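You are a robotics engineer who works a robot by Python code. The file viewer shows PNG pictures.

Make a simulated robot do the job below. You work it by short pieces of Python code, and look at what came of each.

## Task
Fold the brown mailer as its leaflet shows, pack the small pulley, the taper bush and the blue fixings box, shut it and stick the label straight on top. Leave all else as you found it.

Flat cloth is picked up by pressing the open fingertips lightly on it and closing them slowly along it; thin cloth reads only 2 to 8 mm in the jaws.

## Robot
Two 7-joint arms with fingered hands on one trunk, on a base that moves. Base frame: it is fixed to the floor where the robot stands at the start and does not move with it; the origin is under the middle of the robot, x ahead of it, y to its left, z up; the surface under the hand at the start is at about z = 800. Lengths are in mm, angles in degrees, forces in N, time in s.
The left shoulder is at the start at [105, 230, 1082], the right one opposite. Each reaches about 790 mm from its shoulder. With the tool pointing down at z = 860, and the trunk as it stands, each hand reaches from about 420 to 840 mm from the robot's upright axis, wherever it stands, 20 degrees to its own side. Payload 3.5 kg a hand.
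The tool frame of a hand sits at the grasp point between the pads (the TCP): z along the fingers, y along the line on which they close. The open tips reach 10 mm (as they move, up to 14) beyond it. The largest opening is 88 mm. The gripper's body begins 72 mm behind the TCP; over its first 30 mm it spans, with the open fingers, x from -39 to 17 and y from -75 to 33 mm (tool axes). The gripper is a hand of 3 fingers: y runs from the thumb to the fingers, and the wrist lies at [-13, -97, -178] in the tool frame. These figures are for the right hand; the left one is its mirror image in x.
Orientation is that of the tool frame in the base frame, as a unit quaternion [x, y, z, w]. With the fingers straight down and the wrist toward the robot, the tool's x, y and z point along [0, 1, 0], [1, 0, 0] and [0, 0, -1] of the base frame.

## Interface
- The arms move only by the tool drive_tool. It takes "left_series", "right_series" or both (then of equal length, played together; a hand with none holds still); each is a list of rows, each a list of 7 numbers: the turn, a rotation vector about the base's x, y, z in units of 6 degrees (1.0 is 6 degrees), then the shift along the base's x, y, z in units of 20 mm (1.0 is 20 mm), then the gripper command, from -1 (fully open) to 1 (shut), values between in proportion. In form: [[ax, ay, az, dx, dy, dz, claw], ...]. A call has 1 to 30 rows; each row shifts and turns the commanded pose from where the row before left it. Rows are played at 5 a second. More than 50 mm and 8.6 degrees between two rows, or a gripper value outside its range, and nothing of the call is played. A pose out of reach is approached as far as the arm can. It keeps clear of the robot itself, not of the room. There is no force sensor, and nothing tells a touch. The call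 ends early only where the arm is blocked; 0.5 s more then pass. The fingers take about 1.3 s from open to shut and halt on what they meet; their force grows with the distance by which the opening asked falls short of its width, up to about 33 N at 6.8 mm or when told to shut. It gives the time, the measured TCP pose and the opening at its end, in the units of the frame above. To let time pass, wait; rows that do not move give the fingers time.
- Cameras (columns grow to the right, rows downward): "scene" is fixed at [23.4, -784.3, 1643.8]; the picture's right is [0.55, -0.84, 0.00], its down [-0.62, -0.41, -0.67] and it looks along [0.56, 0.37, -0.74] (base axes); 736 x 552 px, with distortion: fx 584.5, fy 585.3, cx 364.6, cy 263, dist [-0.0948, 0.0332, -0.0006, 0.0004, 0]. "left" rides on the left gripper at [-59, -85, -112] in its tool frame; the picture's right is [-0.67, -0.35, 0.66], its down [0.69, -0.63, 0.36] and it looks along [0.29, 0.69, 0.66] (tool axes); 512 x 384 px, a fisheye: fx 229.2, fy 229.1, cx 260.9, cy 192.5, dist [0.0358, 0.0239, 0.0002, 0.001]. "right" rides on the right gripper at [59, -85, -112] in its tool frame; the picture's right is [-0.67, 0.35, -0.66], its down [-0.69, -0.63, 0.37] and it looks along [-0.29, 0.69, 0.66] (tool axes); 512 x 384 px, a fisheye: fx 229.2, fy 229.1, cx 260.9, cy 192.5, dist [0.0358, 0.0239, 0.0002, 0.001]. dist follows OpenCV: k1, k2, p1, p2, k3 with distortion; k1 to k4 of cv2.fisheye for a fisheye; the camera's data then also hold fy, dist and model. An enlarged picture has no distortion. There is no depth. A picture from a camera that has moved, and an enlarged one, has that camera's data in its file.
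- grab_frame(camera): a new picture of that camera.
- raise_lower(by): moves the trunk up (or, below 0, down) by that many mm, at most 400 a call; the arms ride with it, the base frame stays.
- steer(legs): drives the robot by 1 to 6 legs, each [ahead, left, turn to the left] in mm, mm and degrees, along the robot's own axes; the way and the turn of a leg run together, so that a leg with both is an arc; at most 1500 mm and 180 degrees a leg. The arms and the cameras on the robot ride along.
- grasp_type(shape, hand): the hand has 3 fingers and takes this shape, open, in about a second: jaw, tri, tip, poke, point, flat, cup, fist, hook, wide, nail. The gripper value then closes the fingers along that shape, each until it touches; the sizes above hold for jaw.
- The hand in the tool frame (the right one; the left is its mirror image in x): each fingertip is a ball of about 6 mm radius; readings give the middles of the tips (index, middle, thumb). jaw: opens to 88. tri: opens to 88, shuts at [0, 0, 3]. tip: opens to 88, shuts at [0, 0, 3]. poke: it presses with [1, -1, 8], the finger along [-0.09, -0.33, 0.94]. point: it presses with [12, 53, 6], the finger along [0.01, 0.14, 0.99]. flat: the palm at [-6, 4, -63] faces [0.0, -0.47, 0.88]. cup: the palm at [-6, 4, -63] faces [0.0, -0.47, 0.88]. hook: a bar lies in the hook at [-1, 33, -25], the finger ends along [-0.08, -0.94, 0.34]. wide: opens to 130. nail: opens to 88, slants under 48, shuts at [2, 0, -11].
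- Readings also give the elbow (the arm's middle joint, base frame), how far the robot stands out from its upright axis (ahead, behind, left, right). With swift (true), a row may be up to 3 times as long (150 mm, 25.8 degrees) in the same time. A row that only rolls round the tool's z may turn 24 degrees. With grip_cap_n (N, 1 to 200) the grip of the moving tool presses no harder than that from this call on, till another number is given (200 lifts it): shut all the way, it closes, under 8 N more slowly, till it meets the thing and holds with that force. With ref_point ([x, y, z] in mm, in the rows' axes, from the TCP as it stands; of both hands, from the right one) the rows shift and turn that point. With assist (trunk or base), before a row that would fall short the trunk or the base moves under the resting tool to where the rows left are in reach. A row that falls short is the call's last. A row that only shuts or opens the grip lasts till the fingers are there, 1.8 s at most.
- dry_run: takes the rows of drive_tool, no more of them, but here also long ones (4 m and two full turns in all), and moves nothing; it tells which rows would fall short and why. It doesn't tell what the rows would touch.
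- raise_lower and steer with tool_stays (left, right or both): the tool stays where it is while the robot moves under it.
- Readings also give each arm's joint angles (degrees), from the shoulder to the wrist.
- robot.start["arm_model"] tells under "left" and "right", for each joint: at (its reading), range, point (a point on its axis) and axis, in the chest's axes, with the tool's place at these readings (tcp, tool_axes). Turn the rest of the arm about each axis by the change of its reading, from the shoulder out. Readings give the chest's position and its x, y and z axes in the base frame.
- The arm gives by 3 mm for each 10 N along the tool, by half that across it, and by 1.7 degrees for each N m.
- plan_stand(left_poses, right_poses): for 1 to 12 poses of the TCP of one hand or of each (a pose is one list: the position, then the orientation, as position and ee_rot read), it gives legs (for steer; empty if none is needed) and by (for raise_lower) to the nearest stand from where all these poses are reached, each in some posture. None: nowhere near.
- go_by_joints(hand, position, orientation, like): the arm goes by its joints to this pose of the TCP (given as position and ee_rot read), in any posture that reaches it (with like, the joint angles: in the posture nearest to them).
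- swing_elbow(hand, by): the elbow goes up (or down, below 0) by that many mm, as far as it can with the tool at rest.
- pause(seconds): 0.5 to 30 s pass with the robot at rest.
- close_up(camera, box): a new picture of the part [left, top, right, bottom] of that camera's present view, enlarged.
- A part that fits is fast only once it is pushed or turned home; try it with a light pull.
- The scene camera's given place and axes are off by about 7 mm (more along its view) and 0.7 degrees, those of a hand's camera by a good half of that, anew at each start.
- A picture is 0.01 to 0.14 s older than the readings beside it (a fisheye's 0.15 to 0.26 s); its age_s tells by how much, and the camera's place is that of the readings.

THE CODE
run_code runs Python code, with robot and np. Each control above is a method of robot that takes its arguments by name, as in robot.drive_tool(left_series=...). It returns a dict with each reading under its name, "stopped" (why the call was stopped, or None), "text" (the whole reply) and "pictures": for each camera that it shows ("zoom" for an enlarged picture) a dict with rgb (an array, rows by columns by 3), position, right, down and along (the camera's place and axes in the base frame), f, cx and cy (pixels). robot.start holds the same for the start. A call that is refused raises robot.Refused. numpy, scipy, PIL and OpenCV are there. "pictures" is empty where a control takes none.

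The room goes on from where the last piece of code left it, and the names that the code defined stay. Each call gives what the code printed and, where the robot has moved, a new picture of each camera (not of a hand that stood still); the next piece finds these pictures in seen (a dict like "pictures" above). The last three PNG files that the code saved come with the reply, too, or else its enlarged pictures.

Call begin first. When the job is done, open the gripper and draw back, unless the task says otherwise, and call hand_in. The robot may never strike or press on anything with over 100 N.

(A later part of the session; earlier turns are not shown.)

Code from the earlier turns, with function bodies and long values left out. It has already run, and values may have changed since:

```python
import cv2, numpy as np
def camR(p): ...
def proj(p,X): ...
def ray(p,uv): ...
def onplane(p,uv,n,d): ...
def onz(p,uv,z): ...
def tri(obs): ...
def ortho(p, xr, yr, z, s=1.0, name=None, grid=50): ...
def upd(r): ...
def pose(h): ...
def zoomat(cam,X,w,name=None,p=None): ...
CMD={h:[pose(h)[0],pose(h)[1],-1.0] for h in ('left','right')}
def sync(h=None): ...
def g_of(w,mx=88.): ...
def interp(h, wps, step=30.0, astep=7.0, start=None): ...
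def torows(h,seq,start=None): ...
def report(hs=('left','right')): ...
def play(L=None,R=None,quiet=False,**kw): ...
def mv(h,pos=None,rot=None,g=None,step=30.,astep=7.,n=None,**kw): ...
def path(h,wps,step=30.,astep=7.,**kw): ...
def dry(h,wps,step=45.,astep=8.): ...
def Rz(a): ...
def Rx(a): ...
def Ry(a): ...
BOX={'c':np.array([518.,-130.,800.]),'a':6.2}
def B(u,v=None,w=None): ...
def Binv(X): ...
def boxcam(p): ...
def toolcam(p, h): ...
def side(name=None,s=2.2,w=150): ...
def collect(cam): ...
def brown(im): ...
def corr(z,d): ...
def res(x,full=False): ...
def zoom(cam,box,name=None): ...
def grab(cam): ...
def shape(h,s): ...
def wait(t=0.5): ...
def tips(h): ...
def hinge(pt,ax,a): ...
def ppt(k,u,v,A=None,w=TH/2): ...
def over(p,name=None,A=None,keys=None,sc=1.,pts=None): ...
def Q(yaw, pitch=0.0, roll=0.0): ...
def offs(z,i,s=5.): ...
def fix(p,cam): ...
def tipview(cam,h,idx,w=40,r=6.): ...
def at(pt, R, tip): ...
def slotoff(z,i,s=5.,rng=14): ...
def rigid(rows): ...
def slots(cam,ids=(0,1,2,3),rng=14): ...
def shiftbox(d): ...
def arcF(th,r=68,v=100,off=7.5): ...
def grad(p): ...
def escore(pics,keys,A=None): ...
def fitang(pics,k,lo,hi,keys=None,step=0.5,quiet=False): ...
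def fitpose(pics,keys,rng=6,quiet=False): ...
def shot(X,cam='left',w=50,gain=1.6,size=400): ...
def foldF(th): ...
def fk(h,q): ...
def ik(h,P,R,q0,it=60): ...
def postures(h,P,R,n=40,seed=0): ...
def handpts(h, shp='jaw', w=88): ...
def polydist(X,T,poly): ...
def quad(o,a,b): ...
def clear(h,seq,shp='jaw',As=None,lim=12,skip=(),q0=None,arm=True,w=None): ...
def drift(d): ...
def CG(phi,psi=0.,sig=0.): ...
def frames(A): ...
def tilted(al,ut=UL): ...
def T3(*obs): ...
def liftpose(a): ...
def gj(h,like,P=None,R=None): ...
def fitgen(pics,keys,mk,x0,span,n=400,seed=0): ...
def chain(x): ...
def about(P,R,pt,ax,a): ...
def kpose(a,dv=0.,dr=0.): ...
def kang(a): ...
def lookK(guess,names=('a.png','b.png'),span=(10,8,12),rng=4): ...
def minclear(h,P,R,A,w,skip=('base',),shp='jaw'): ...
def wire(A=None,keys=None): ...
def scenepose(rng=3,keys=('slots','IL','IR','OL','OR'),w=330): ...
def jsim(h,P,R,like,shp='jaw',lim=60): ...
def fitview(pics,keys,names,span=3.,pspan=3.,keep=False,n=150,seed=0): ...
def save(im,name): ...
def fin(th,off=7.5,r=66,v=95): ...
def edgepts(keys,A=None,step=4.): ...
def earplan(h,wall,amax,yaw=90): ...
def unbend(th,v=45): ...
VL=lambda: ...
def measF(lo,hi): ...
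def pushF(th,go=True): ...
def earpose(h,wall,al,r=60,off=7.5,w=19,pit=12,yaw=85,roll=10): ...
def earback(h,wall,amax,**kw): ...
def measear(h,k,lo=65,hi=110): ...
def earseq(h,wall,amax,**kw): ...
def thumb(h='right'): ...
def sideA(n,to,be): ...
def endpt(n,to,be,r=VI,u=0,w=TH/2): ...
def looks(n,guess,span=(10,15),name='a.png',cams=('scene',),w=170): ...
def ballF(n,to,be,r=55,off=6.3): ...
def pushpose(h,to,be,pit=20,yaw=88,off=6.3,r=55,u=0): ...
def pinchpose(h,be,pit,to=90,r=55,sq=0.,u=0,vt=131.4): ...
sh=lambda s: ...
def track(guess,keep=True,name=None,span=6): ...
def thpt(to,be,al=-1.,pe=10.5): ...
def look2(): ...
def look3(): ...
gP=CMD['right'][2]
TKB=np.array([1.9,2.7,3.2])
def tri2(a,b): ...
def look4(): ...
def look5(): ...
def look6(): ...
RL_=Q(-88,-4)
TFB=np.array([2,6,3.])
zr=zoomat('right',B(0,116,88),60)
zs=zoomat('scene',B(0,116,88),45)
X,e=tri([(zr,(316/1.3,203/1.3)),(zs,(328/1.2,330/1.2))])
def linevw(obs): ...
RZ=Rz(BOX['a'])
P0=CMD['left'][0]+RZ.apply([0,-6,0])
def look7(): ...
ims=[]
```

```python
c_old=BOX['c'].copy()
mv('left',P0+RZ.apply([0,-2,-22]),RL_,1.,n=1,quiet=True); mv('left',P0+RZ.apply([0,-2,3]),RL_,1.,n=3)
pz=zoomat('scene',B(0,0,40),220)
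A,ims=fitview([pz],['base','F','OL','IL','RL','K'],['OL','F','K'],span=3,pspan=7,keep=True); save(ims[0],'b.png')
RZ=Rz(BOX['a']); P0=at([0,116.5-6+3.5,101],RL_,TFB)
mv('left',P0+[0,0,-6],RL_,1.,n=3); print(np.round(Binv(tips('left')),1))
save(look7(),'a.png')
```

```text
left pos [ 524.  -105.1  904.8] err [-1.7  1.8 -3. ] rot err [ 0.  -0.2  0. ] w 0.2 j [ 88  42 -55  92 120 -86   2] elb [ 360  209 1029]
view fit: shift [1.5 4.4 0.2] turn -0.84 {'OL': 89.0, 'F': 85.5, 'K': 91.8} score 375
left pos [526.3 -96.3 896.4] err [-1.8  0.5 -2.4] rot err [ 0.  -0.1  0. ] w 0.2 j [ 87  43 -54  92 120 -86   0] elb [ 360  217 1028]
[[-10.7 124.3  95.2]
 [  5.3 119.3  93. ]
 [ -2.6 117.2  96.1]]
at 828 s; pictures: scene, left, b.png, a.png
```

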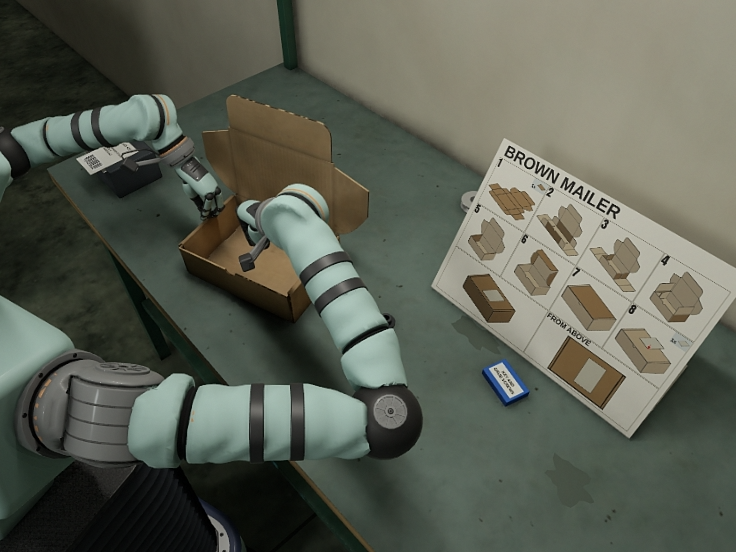

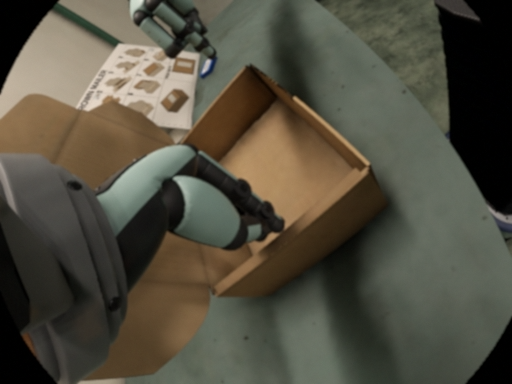

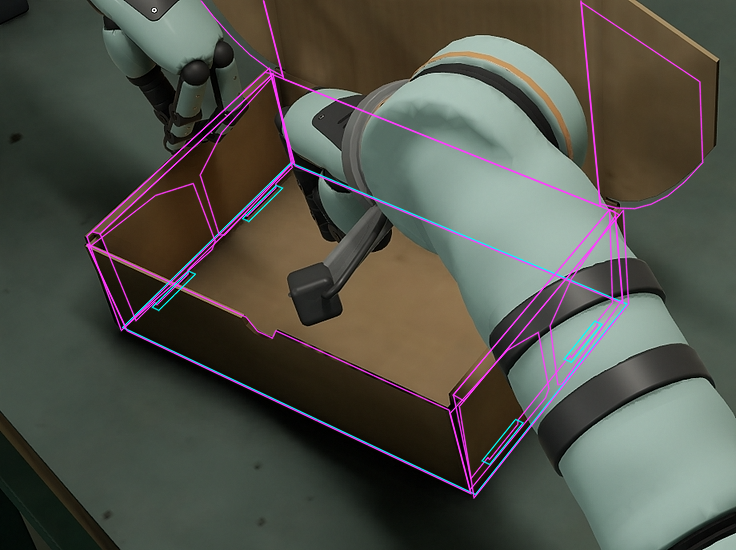

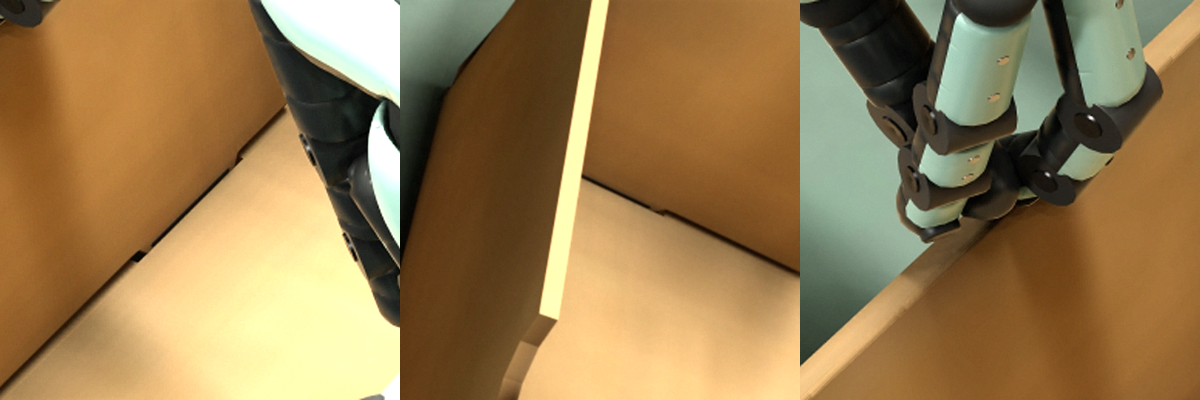

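```python
ims=[]
for dz in (-16,-20):
    mv('left',P0+[0,0,dz],RL_,1.,n=3); print(np.round(Binv(tips('left')),1)); ims.append(look7())
save(np.vstack(ims),'a.png')
```

```text
left pos [525.7 -94.5 888. ] err [-2.4  2.3 -0.8] rot err [ 0.  -0.1  0. ] w 0.2 j [ 86  43 -55  91 119 -85  -1] elb [ 360  218 1018]
[[ -9.  125.4  86.5]
 [  6.3 121.2  83.9]
 [ -2.2 120.6  87.4]]
left pos [526.4 -96.3 885.8] err [-1.7  0.5  1. ] rot err [0.1 0.  0.2] w 0.2 j [ 86  42 -55  91 119 -85  -1] elb [ 357  215 1018]
[[ -8.9 125.2  85.4]
 [  6.2 119.9  81.8]
 [ -0.6 120.6  84.5]]
at 832 s; pictures: scene, left, a.png
```

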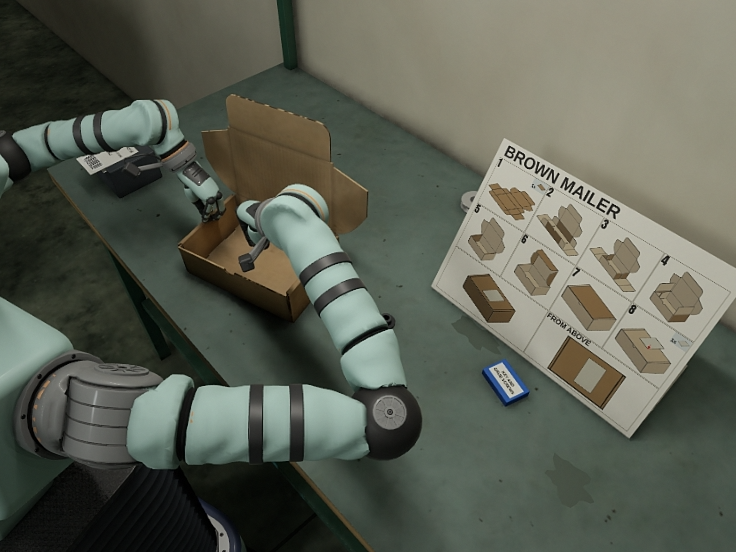

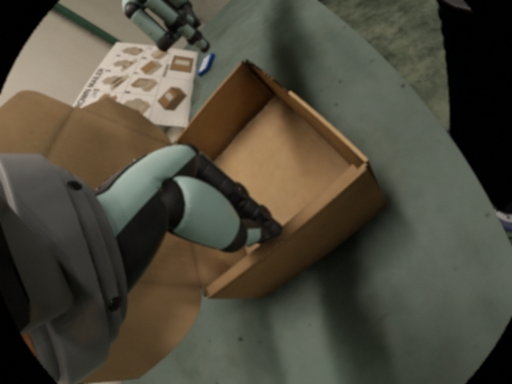

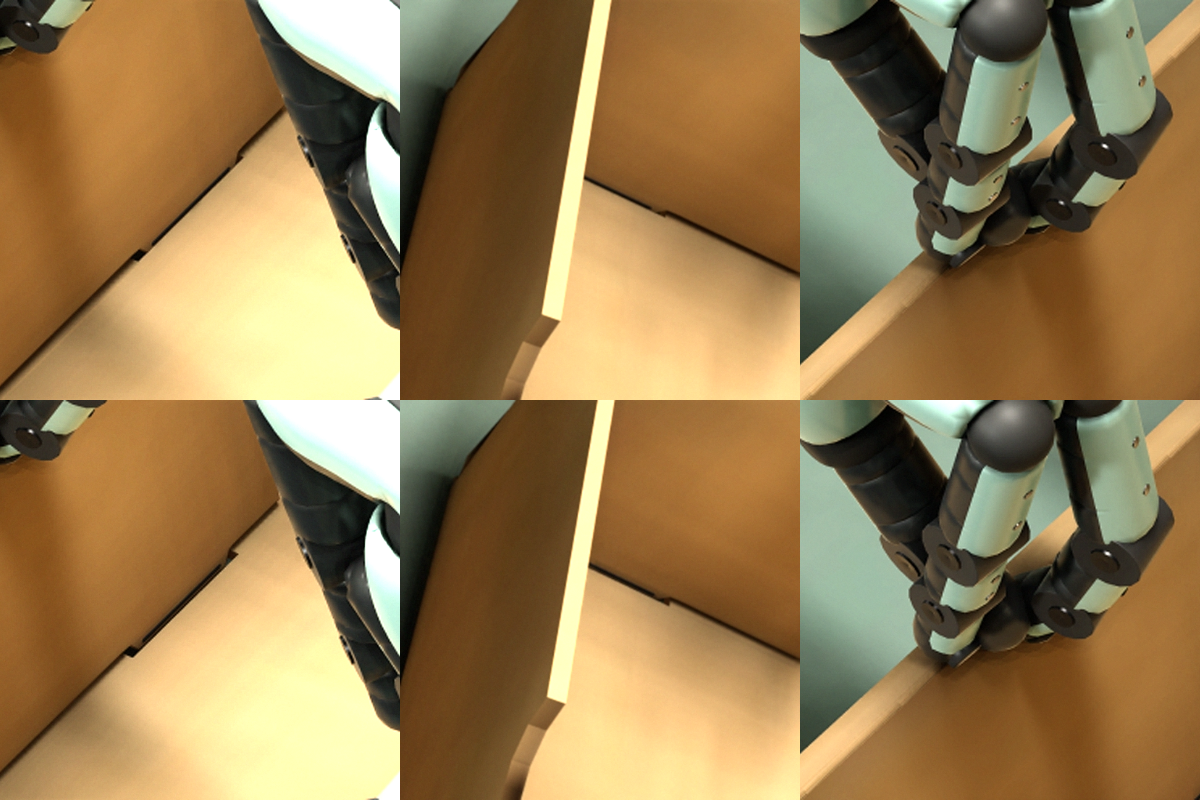

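```python
ims=[]
for dv_,dz in ((-1.5,-23),(-2,-26)):
    mv('left',P0+RZ.apply([0,dv_,dz]),RL_,1.,n=3); print(np.round(Binv(tips('left')),1)); ims.append(look7())
save(np.vstack(ims),'a.png')
```

```text
left pos [527.6 -97.4 878.6] err [-0.6  0.9 -3.2] rot err [ 0.3 -0.1 -0.1] w 0.2 j [ 85  42 -55  91 118 -84  -1] elb [ 359  215 1015]
[[ -8.9 122.4  77.2]
 [  7.  117.4  73.3]
 [  0.1 119.4  78.4]]
left pos [528.1 -97.7 876. ] err [-0.1  1.1 -2.8] rot err [ 0.3 -0.1 -0.1] w 0.2 j [ 85  42 -55  91 118 -84  -1] elb [ 358  214 1014]
[[ -7.4 122.7  75.4]
 [  7.1 116.6  70.8]
 [ -0.1 116.1  74.9]]
at 835 s; pictures: scene, left, a.png
```

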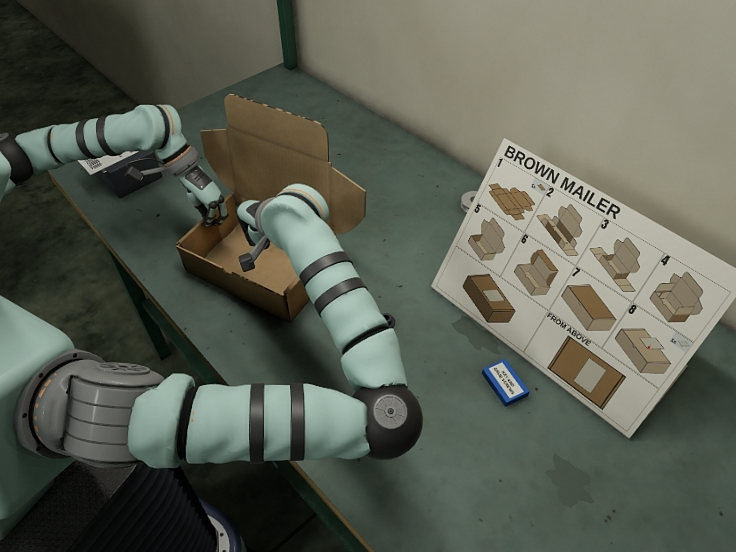

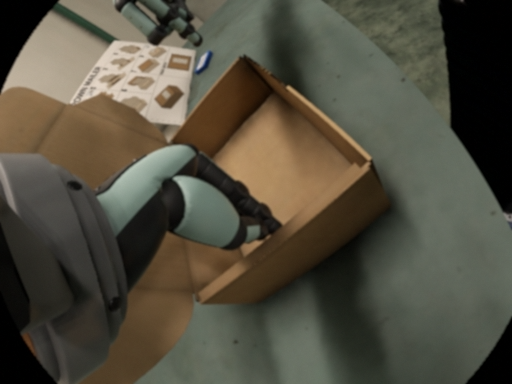

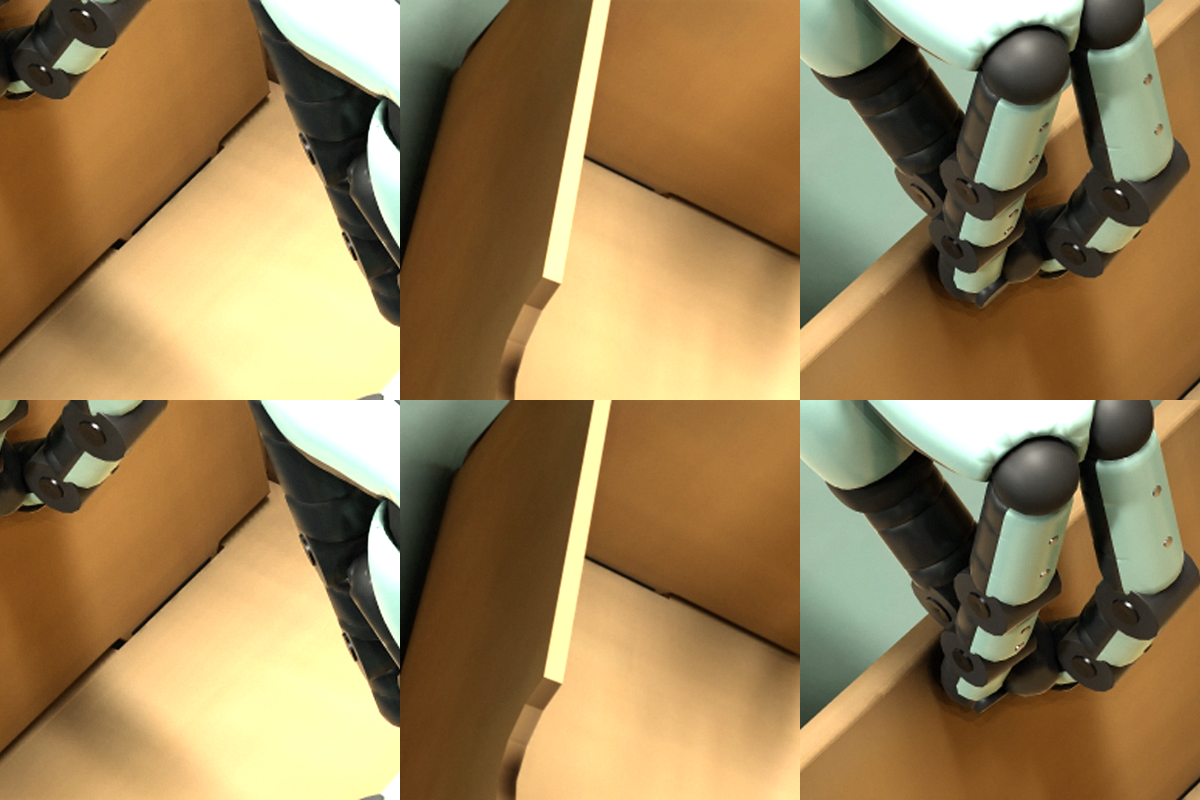

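```python
mv('left',P0+RZ.apply([0,-4,-23]),RL_,1.,n=1,quiet=True); mv('left',P0+RZ.apply([0,-4,15]),RL_,1.,n=3)
mv('left',B(0,190,150),Q(-80,8),1.,grip_cap_n=200)
pz=zoomat('scene',B(0,0,40),220)
A,ims=fitview([pz],['base','F','OL','IL','RL'],['OL','F'],span=3,pspan=7,keep=True); RZ=Rz(BOX['a'])
path('right',[(B(10,20,110),Q(80,10),gP),(B(15,35,55),Q(85,10),gP)],step=30)
zl=zoomat('right',B(-42,114,3),44)
path('right',[(B(10,20,120),Q(80,10),gP),(B(-30,-60,170),Q(60,10),gP),(B(-80,-220,190),Q(40,10),gP)],step=35)
path('left',[(B(10,60,125),Q(-80,10),1.),(B(10,-20,110),Q(-80,10),1.),(B(15,-35,55),Q(-85,10),1.)],step=30)
zr=zoomat('left',B(-42,-114,3),44)
f=lambda z,g:np.clip(cv2.resize(z['rgb'],(700,700)).astype(float)*g,0,255).astype(np.uint8)
save(np.hstack([f(zl,2.0),f(zr,3.0)[:,::-1]]),'a.png')
```

```text
left pos [525.6 -99.7 916.7] err [-2.7  1.1 -3.1] rot err [ 0.3 -0.1 -0.1] w 0.2 j [ 90  43 -54  91 122 -87   2] elb [ 363  209 1042]
left pos [523.5 -25.7 945.3] err [-2.8  0.8 -5.1] rot err [0.1 0.2 0.1] w 0.2 j [ 78  58 -43 100 126 -79  -4] elb [ 308  290 1025]
view fit: shift [-0.2  5.5  0. ] turn -0.73 {'OL': 88.5, 'F': 85.5} score 400
right pos [ 551.8 -175.7  854.3] err [ 1.6 -0.7 -1.1] rot err [-0.6  0.5  0.4] w 0.1 j [ 67  45 -38  93 116 -80 -13] elb [ 368 -509  950]
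right pos [ 467.9 -432.2  989.9] err [ 1.1  1.9 -0.5] rot err [-0.2  0.4  0.1] w 0.1 j [  3  90  32 123 123 -71  17] elb [ 156 -683 1061]
left pos [ 550.5 -244.4  850. ] err [-2.9  0.6 -5.4] rot err [ 0.1  0.2 -0. ] w 0.2 j [ 84  21 -54  74 105 -67  -9] elb [374 112 974]
at 846 s; pictures: scene, right, left, a.png
```

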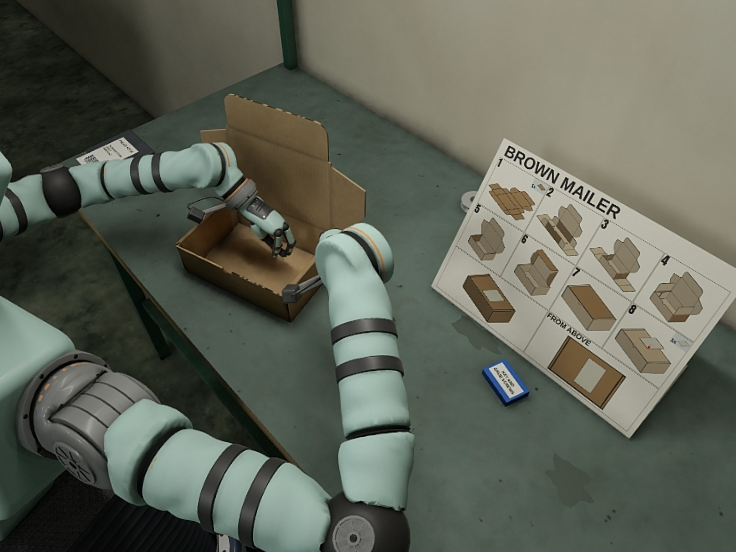

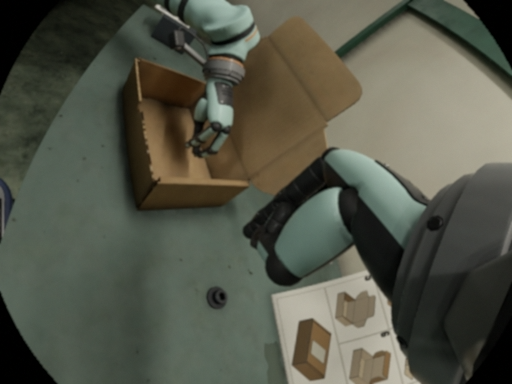

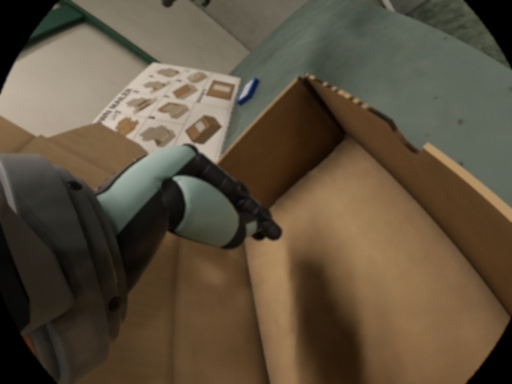

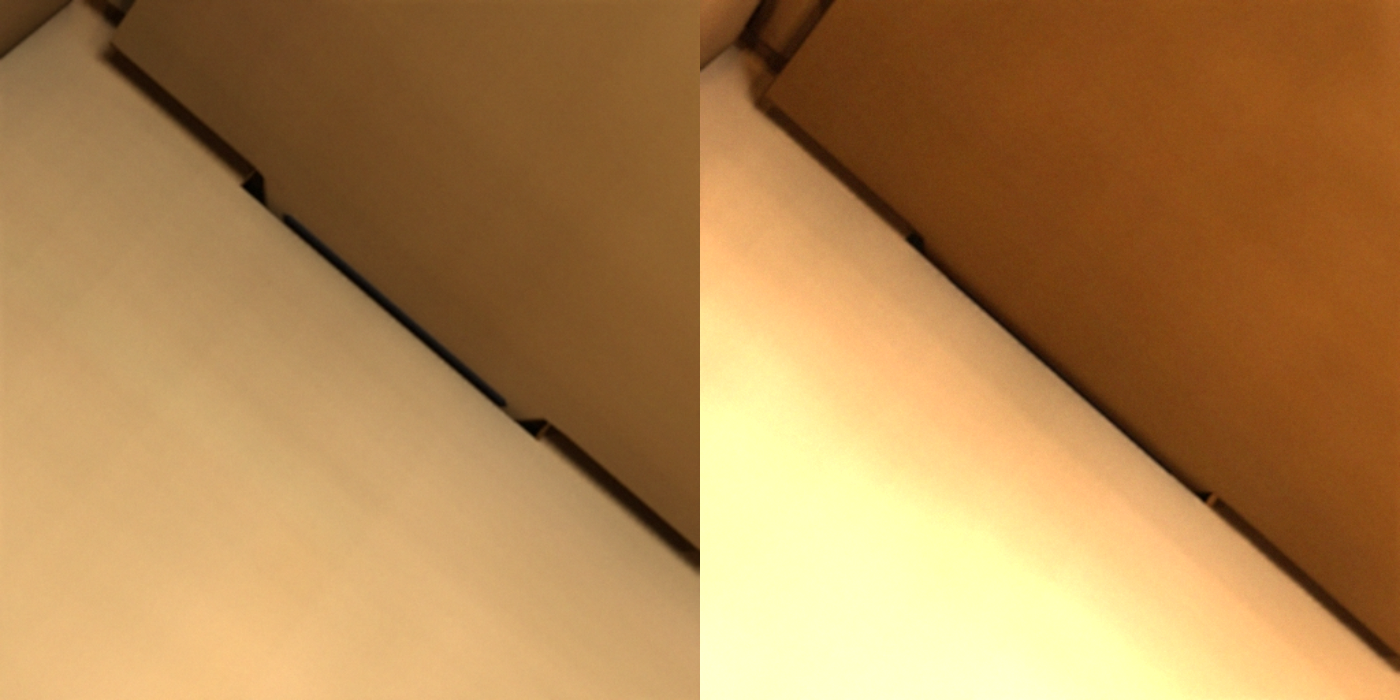

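```python
path('left',[(B(10,-20,115),Q(-80,10),g_of(20)),(B(8,120,125),Q(-88,2),g_of(40))],step=30)
pz=zoomat('scene',B(0,0,40),220)
A,ims=fitview([pz],['base','F','OL','IL','RL','K','OR','RR'],['OL','F','K'],span=3,pspan=5,keep=True); RZ=Rz(BOX['a']); save(ims[0],'b.png')
pl=grab('left'); A,ims=fitview([pl],['base','F','OL','RL','OR','RR'],['OL','F'],span=3,pspan=5); save(ims[0],'a.png')
print(BOX,np.round(Binv(tips('left')),1))
```

```text
left pos [537.1 -91.1 924.5] err [-2.3 -0.7 -0.9] rot err [-0.2 -0.3 -0.1] w 37.8 j [ 86  44 -50  89 125 -86  -6] elb [ 358  222 1025]
view fit: shift [-0.4  1.1 -0.6] turn 0.26 {'OL': 89.5, 'F': 84.6, 'K': 89.1} score 525
view fit: shift [-0.7  7.  -1.9] turn -0.22 {'OL': 90.5, 'F': 87.9} score 521
{'c': array([ 536.38, -209.61,  800.4 ]), 'a': np.float64(2.840970816903358)} [[  2.4  92.5 120.9]
 [ 16.9  92.4 122.8]
 [  5.3 144.  121. ]]
at 848 s; pictures: scene, left, b.png, a.png
```

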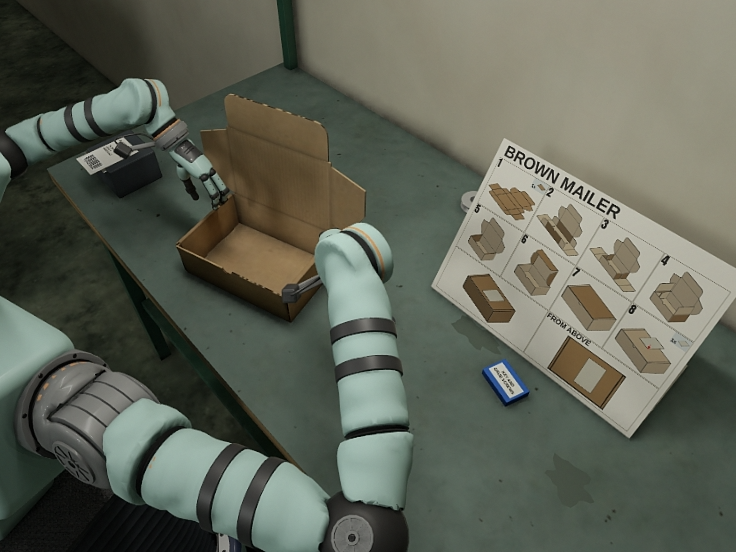

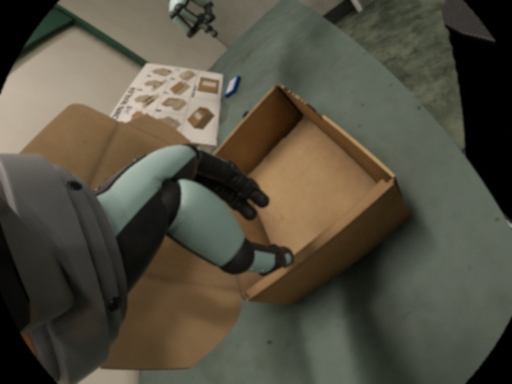

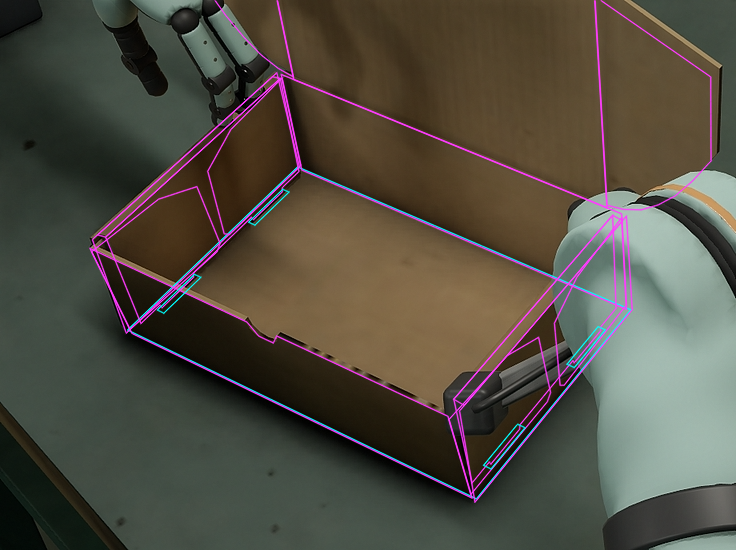

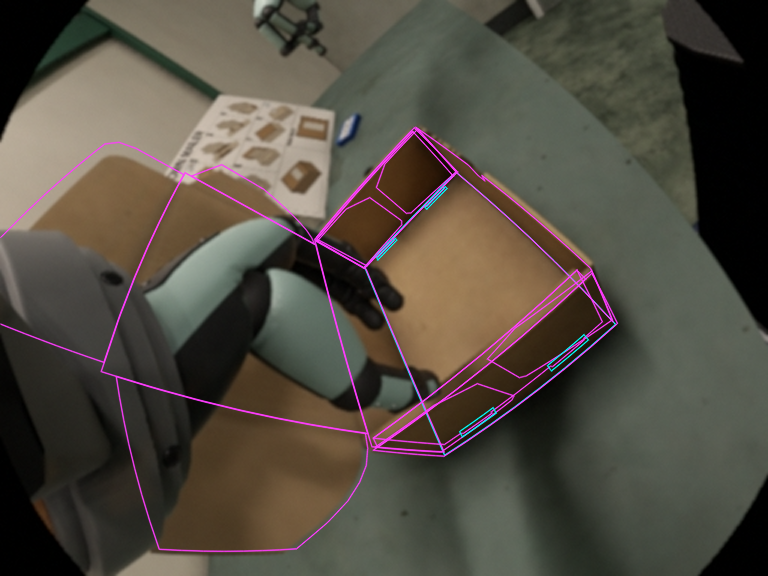

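```python
RLp=Q(-90,0)
path('left',[(B(10,124,100),RLp,g_of(40)),(B(10,124,36),RLp,g_of(36))],step=18)
mv('left',B(10,124,36),RLp,g_of(14),n=3,grip_cap_n=24); mv('left',B(10,124,36),RLp,1.,n=1)
mv('left',B(10,124,33),RLp,1.,n=2); print(np.round(Binv(tips('left')),1))
pz=zoomat('scene',B(0,0,40),220)
A,ims=fitview([pz],['base','F','OL','IL','RL','K','OR','RR'],['OL','F','K'],span=3,pspan=5,keep=True); RZ=Rz(BOX['a'])
RP=Q(70,17)
path('right',[(at([-60,-80,170],Q(60,12),TKB),Q(60,12),gP),(at([-50,40,130],RP,TKB),RP,gP),(at([-50,100,112],RP,TKB),RP,gP),(at([-50,121,96],RP,TKB),RP,gP)],step=28); print(np.round(Binv(tips('right')),1))
zl=zoomat('left',B(-50,116,88),60); zs=zoomat('scene',B(-50,116,88),45)
tp=tips('right')[0]
save(over(zl,keys=['RL'],sc=1.5,pts=[tp]),'a.png'); save(over(zs,keys=['RL'],sc=1.2,pts=[tp]),'b.png')
```

```text
left pos [540.  -85.  834.1] err [-0.2  0.3 -2.3] rot err [ 0.2  0.  -0.1] w 36.3 j [ 78  40 -52  86 117 -82 -14] elb [348 216 977]
left pos [540.  -84.9 834.3] err [-0.2  0.4 -2.1] rot err [ 0.2  0.  -0.1] w 16.1 j [ 78  40 -52  86 117 -82 -14] elb [348 216 977]
left pos [539.9 -85.  834.4] err [-0.3  0.3 -2. ] rot err [ 0.1  0.  -0.1] w 12.4 j [ 78  40 -52  86 117 -82 -14] elb [348 216 977]
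left pos [539.8 -84.7 833.5] err [-0.4  0.6  0.1] rot err [0. 0. 0.] w 10.3 j [ 77  40 -52  86 117 -82 -14] elb [346 219 975]
[[  1.7 115.5  31.2]
 [ 19.5 114.5  31.6]
 [  7.2 131.   31. ]]
view fit: shift [-2.  -2.6 -0. ] turn 0.29 {'OL': 89.2, 'F': 84.9, 'K': 89.1} score 529
right pos [480.6 -95.1 898.8] err [1.9 3.1 0.1] rot err [-0.5  0.6  0.4] w 0.1 j [ 70  45 -45 116  87 -66  26] elb [ 378 -501  959]
[[-48.9 121.5  95.6]
 [-44.4 103.  135.8]
 [-56.1 111.1 130.6]]
at 856 s; pictures: scene, right, left, a.png, b.png
```

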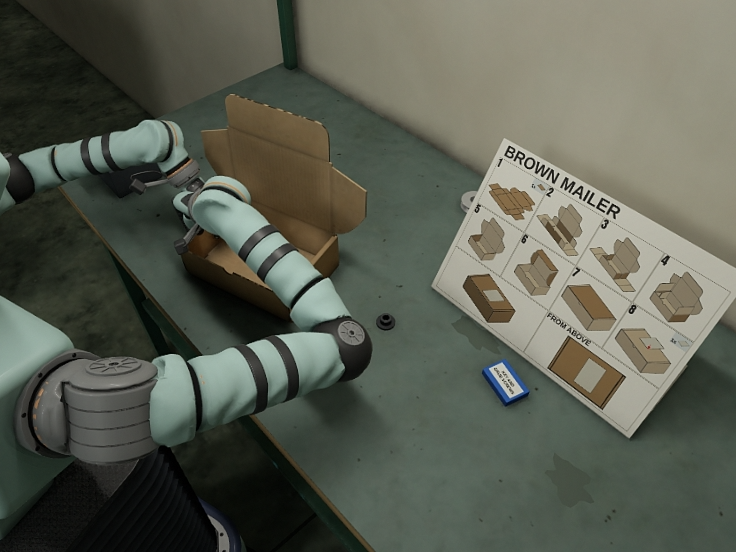

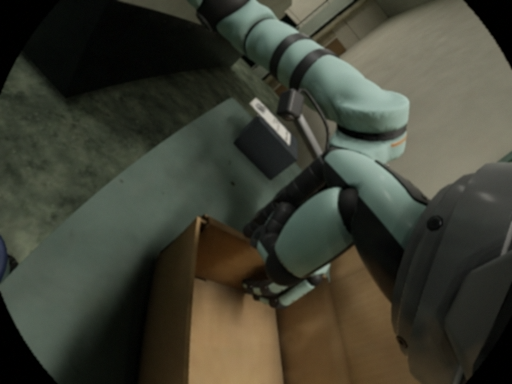

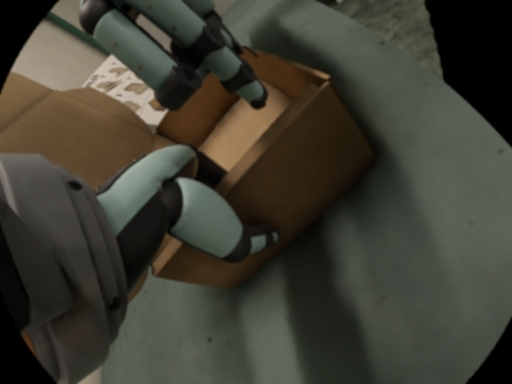

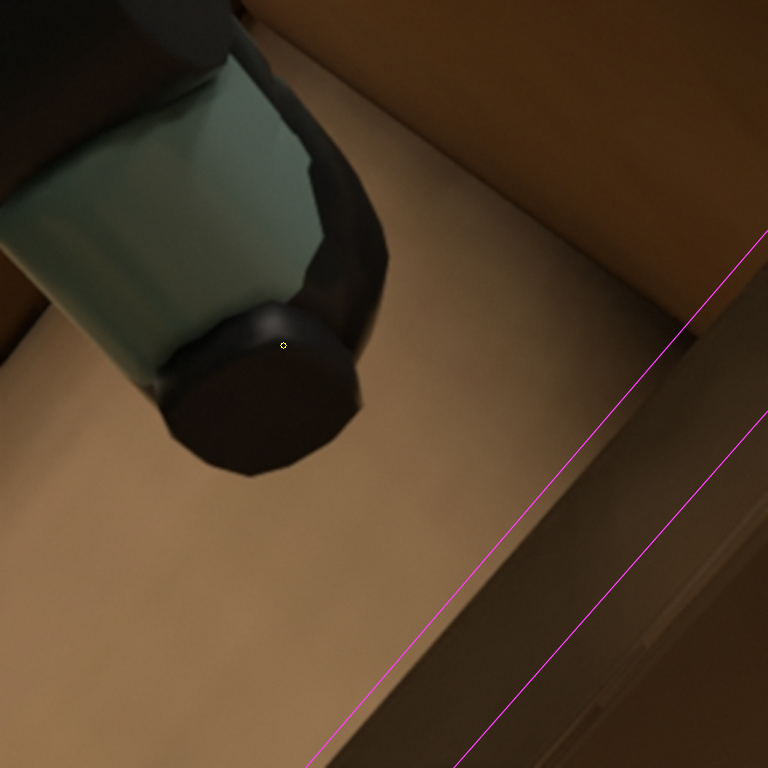

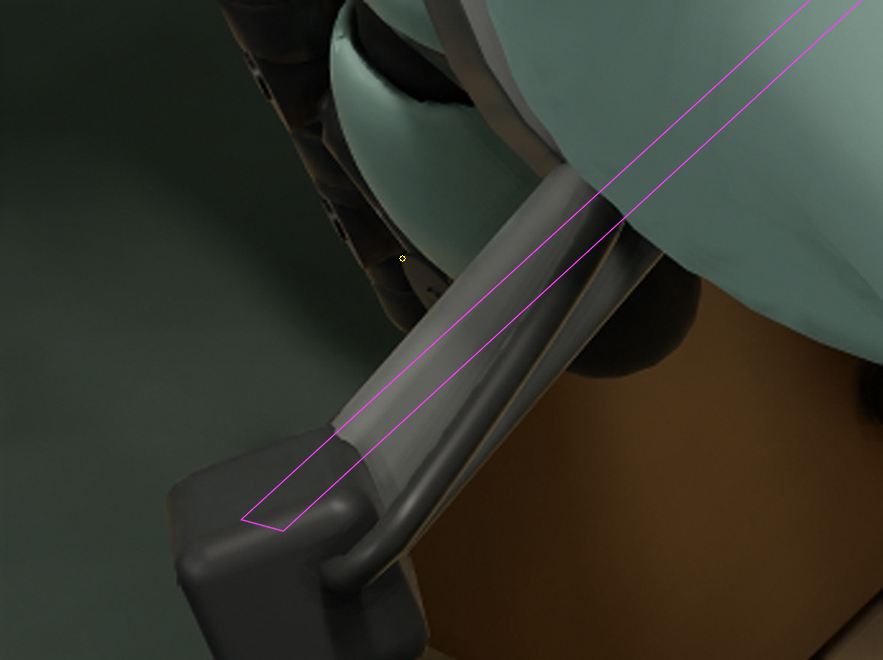

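```python
X,e=tri([(zl,(262/1.5,292/1.5)),(zs,(418/1.2,303/1.2))]); X=Binv(X); print(X,e)
for w in (79.5,81): print(Binv(onz(zl,(550/1.5,510/1.5),800.4+w)),Binv(onz(zl,(650/1.5,640/1.5),800.4+w)))
```

```text
[-50.99 116.48  94.4 ] [1.3 1.3]
[[-51.63 118.36  79.5 ]] [[-50.41 129.78  79.5 ]]
[[-51.54 120.63  81.  ]] [[-50.36 131.8   81.  ]]
at 856 s; pictures: none, as the robot has not moved
```

```python
P0=CMD['right'][0]+RZ.apply([0,2.5,0])
def look8():
    return np.hstack([shot(B(-26,116,3),'right',22,2.4,400),shot(B(-51,120,84),'left',45,2.,400)])
ims=[]
for dv_,dz in ((0,-9),(0,-14),(-1,-18)):
    mv('right',P0+RZ.apply([0,dv_,dz]),RP,n=3); print(np.round(Binv(tips('right'))[0],1)); ims.append(look8())
save(np.vstack(ims),'a.png')
```

```text
right pos [480.1 -93.7 888.8] err [ 1.5  2.  -0.9] rot err [-0.6  0.5  0.4] w 0.1 j [ 69  45 -45 116  85 -65  26] elb [ 376 -499  951]
[-49.3 122.9  85.6]
right pos [479.7 -94.1 888.2] err [1.1 1.6 3.5] rot err [-0.3  0.3  0.4] w 0.1 j [ 68  45 -45 116  85 -65  26] elb [ 372 -502  952]
[-49.7 122.5  86.3]
right pos [479.4 -96.7 888. ] err [ 0.7 -0.   7.3] rot err [-0.1  0.2  0.3] w 0.1 j [ 68  45 -45 116  85 -64  25] elb [ 374 -503  949]
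[-49.7 121.7  84.9]
at 859 s; pictures: scene, right, a.png
```

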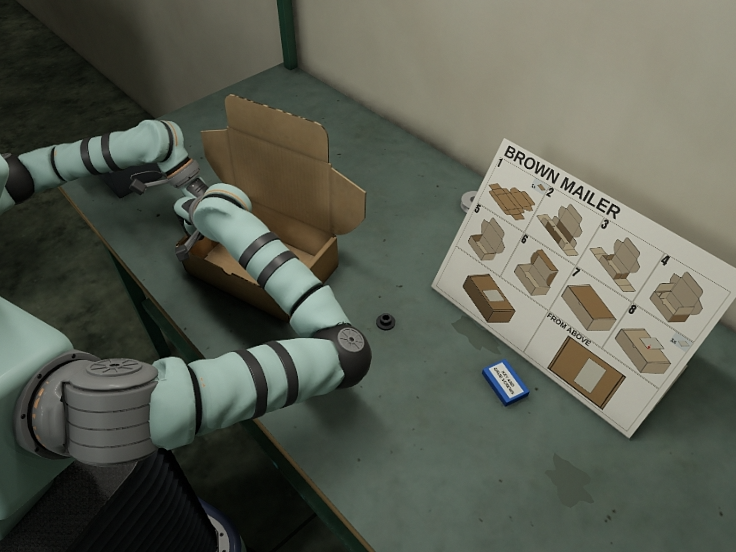

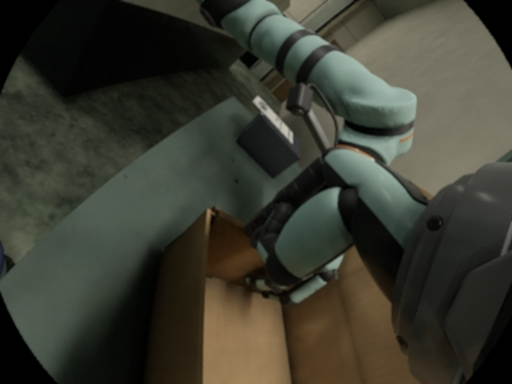

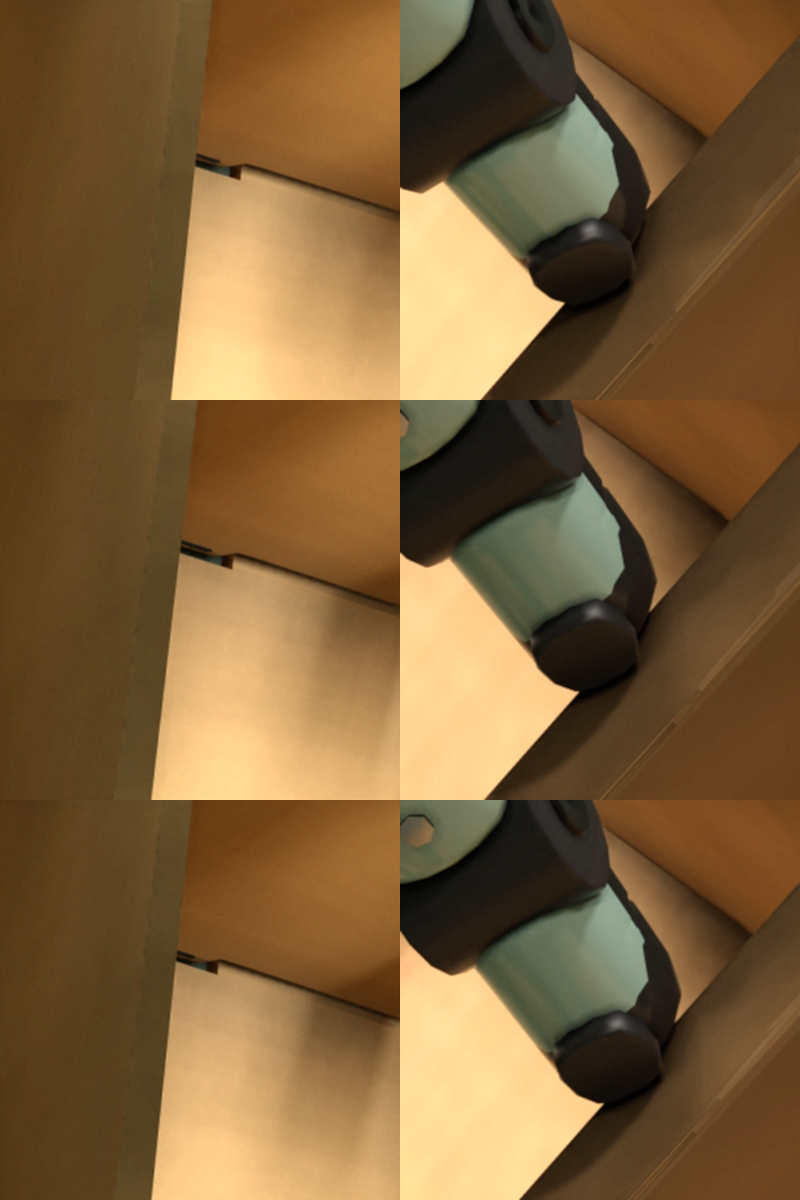

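```python
ims=[]
mv('right',P0+RZ.apply([0,-0.5,-21.5]),RP,n=3); print(np.round(Binv(tips('right'))[0],1)); ims.append(look8())
mv('right',P0+RZ.apply([0,-0.5,-18]),RP,n=2)
Pl=CMD['left'][0].copy()
mv('left',Pl+[0,0,1],RLp,g_of(15),n=3); ims.append(look8())
mv('right',P0+RZ.apply([0,0,-8]),RP,n=3); mv('right',P0+RZ.apply([0,0,6]),RP,n=2)
mv('left',Pl+[0,0,2],RLp,g_of(26),n=3); wait(.5); ims.append(look8())
save(np.vstack(ims),'a.png')
```

```text
right pos [478.7 -94.9 888.2] err [ 0.1  1.3 11. ] rot err [-0.   0.   0.3] w 0.1 j [ 68  45 -45 116  84 -64  25] elb [ 373 -501  948]
[-50.3 123.5  85.1]
right pos [478.6 -95.5 887.3] err [-0.   0.7  6.6] rot err [-0.1  0.2  0.4] w 0.1 j [ 68  45 -45 116  85 -64  25] elb [ 373 -503  947]
left pos [538.  -83.9 831.1] err [-2.2  1.4 -3.3] rot err [ 0.2 -0.1 -0.1] w 15.0 j [ 77  40 -52  86 117 -82 -14] elb [346 216 977]
right pos [480.4 -93.9 889.4] err [ 1.8  1.8 -1.3] rot err [-0.5  0.5  0.3] w 0.1 j [ 69  45 -45 116  85 -65  26] elb [ 378 -503  954]
right pos [479.9 -92.4 904.6] err [ 1.3  3.3 -0.1] rot err [-0.5  0.5  0.3] w 0.1 j [ 71  46 -45 117  87 -66  27] elb [ 381 -501  963]
left pos [539.7 -84.8 831.6] err [-0.5  0.5 -3.8] rot err [ 0.1  0.  -0.1] w 24.7 j [ 77  40 -52  87 117 -82 -14] elb [346 216 977]
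at 866 s; pictures: scene, right, left, a.png
```

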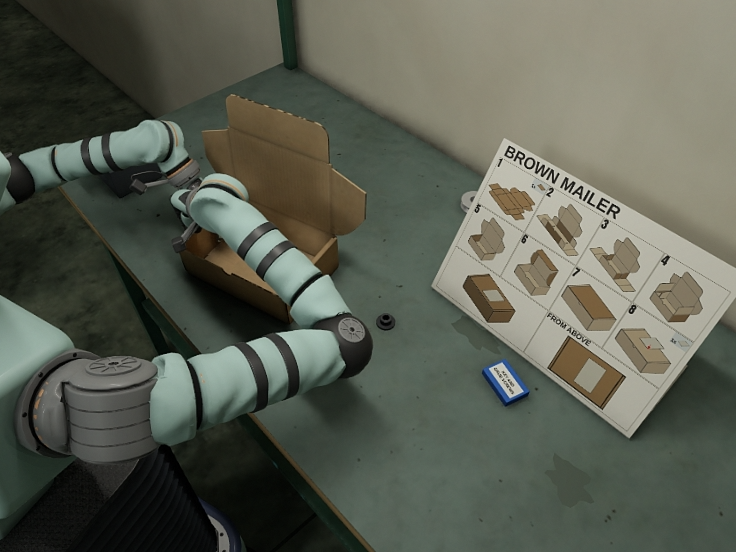

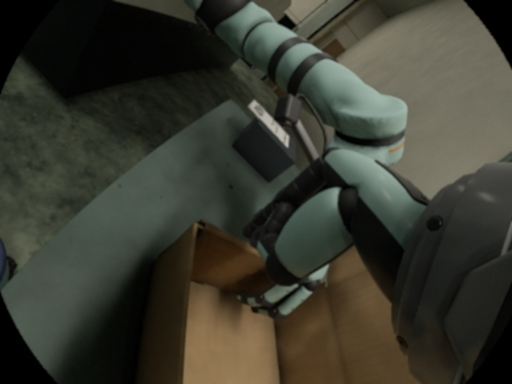

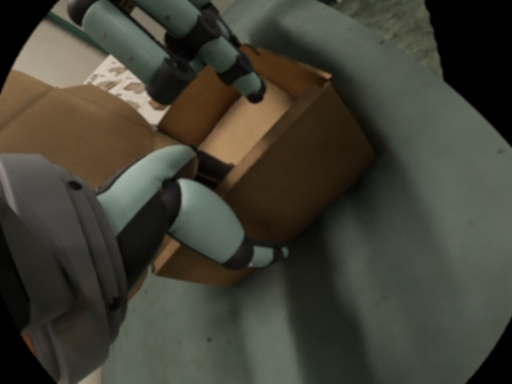

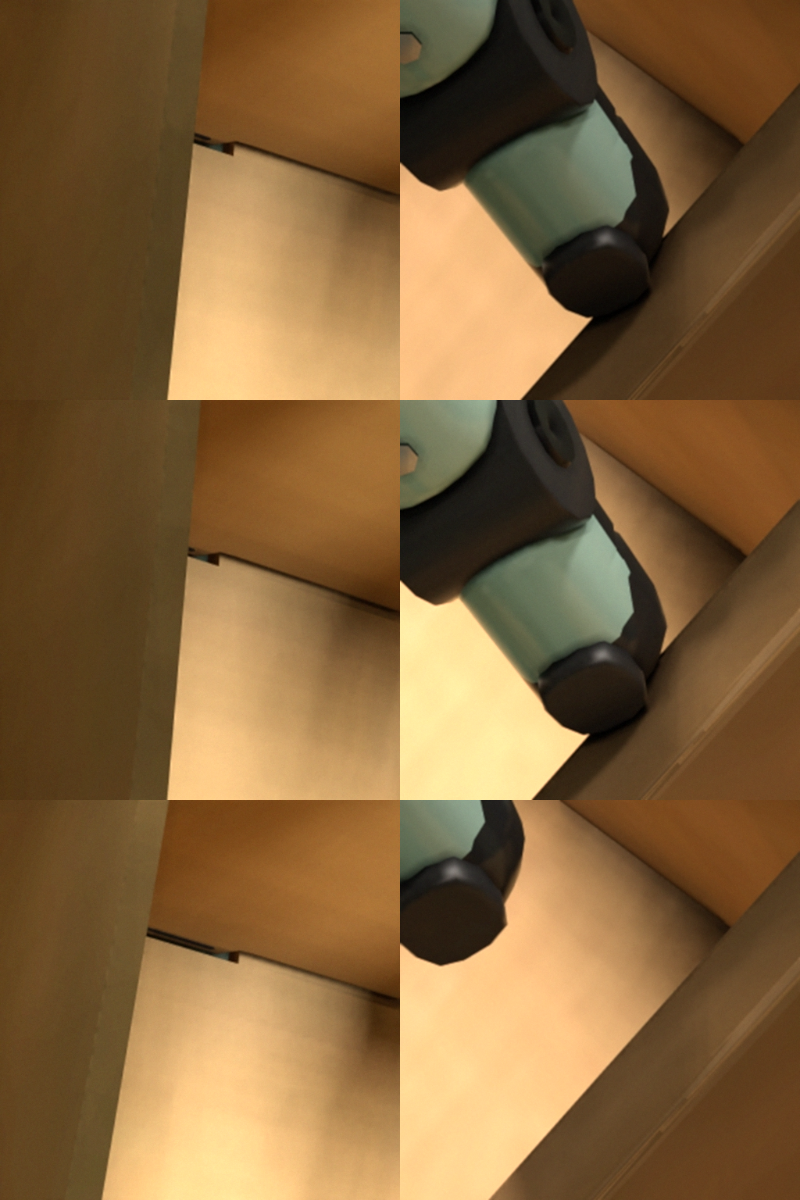

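```python
path('right',[(at([-50,60,135],RP,TKB),RP,gP),(at([-50,-60,170],Q(55,12),TKB),Q(55,12),gP),(B(-20,-200,190),Q(30,10),gP)],step=32)
mv('left',Pl+[0,0,4],RLp,g_of(40),n=2,grip_cap_n=200)
path('left',[(Pl+[0,0,95],RLp,g_of(40)),(B(-30,220,180),Q(-60,5),g_of(40))],step=24)
shape('right','jaw')
r=robot.pause(seconds=0.5); print(r['text'][:2500]); print([k for k in r])
```

```text
right pos [ 526.7 -409.3  990.1] err [ 1.3  3.8 -0.3] rot err [-0.   0.6  0.1] w 0.1 j [ 47 104 -20 120 112 -55  28] elb [ 198 -663 1133]
left pos [538.8 -84.5 833.6] err [-1.4  0.8 -3.8] rot err [ 0.2  0.  -0.1] w 38.5 j [ 77  40 -52  87 117 -82 -14] elb [346 221 977]
left pos [490.2   7.4 978.4] err [-2.3  1.7 -2. ] rot err [-0.1 -0.1 -0.2] w 40.5 j [ 81  71 -44 116 116 -75  23] elb [ 273  330 1072]
time_s: 873.8
left_position: [489.9, 7.5, 978.6]
left_ee_rot: [0.958, 0.282, 0.012, 0.043]
left_width: 40.5
left_shape: jaw
left_fingertips: [[-4.4, 25.7, 3.1], [9.9, 26.1, 3.0], [-0.3, -28.0, 2.6]]
left_joint angles: [80.9, 70.8, -43.7, 115.6, 116.5, -74.6, 23.2]
left_elbow: [273.0, 329.5, 1071.5]
right_position: [525.5, -409.7, 990.1]
right_ee_rot: [0.474, 0.876, 0.074, 0.037]
right_width: 82.2
right_shape: jaw
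right_fingertips: [[5.4, 48.1, 2.5], [-10.6, 49.8, 3.5], [0.4, -49.9, 1.0]]
right_joint angles: [47.2, 103.4, -20.0, 120.3, 112.4, -54.9, 28.0]
right_elbow: [198.4, -664.9, 1127.9]
trunk travel left (down, up): [-144.0, 311.0]
robot x, y, heading: [-4.7, -152.9, 4.6]
stands out: [570.0, 235.0, 528.0, 598.0]
chest position: [46.2, -148.0, 1060.9]
chest axes: [[0.9643, 0.0742, -0.2542], [-0.0766, 0.9971, 0.0005], [0.2535, 0.019, 0.9672]]
['stopped', 'text', 'time_s', 'left_position', 'left_ee_rot', 'left_width', 'left_shape', 'left_fingertips', 'left_joint angles', 'left_elbow', 'right_position', 'right_ee_rot', 'right_width', 'right_shape', 'right_fingertips', 'right_joint angles', 'right_elbow', 'trunk travel left (down, up)', 'robot x, y, heading', 'stands out', 'chest position', 'chest axes', 'pictures']
at 874 s; pictures: scene, right, left
```

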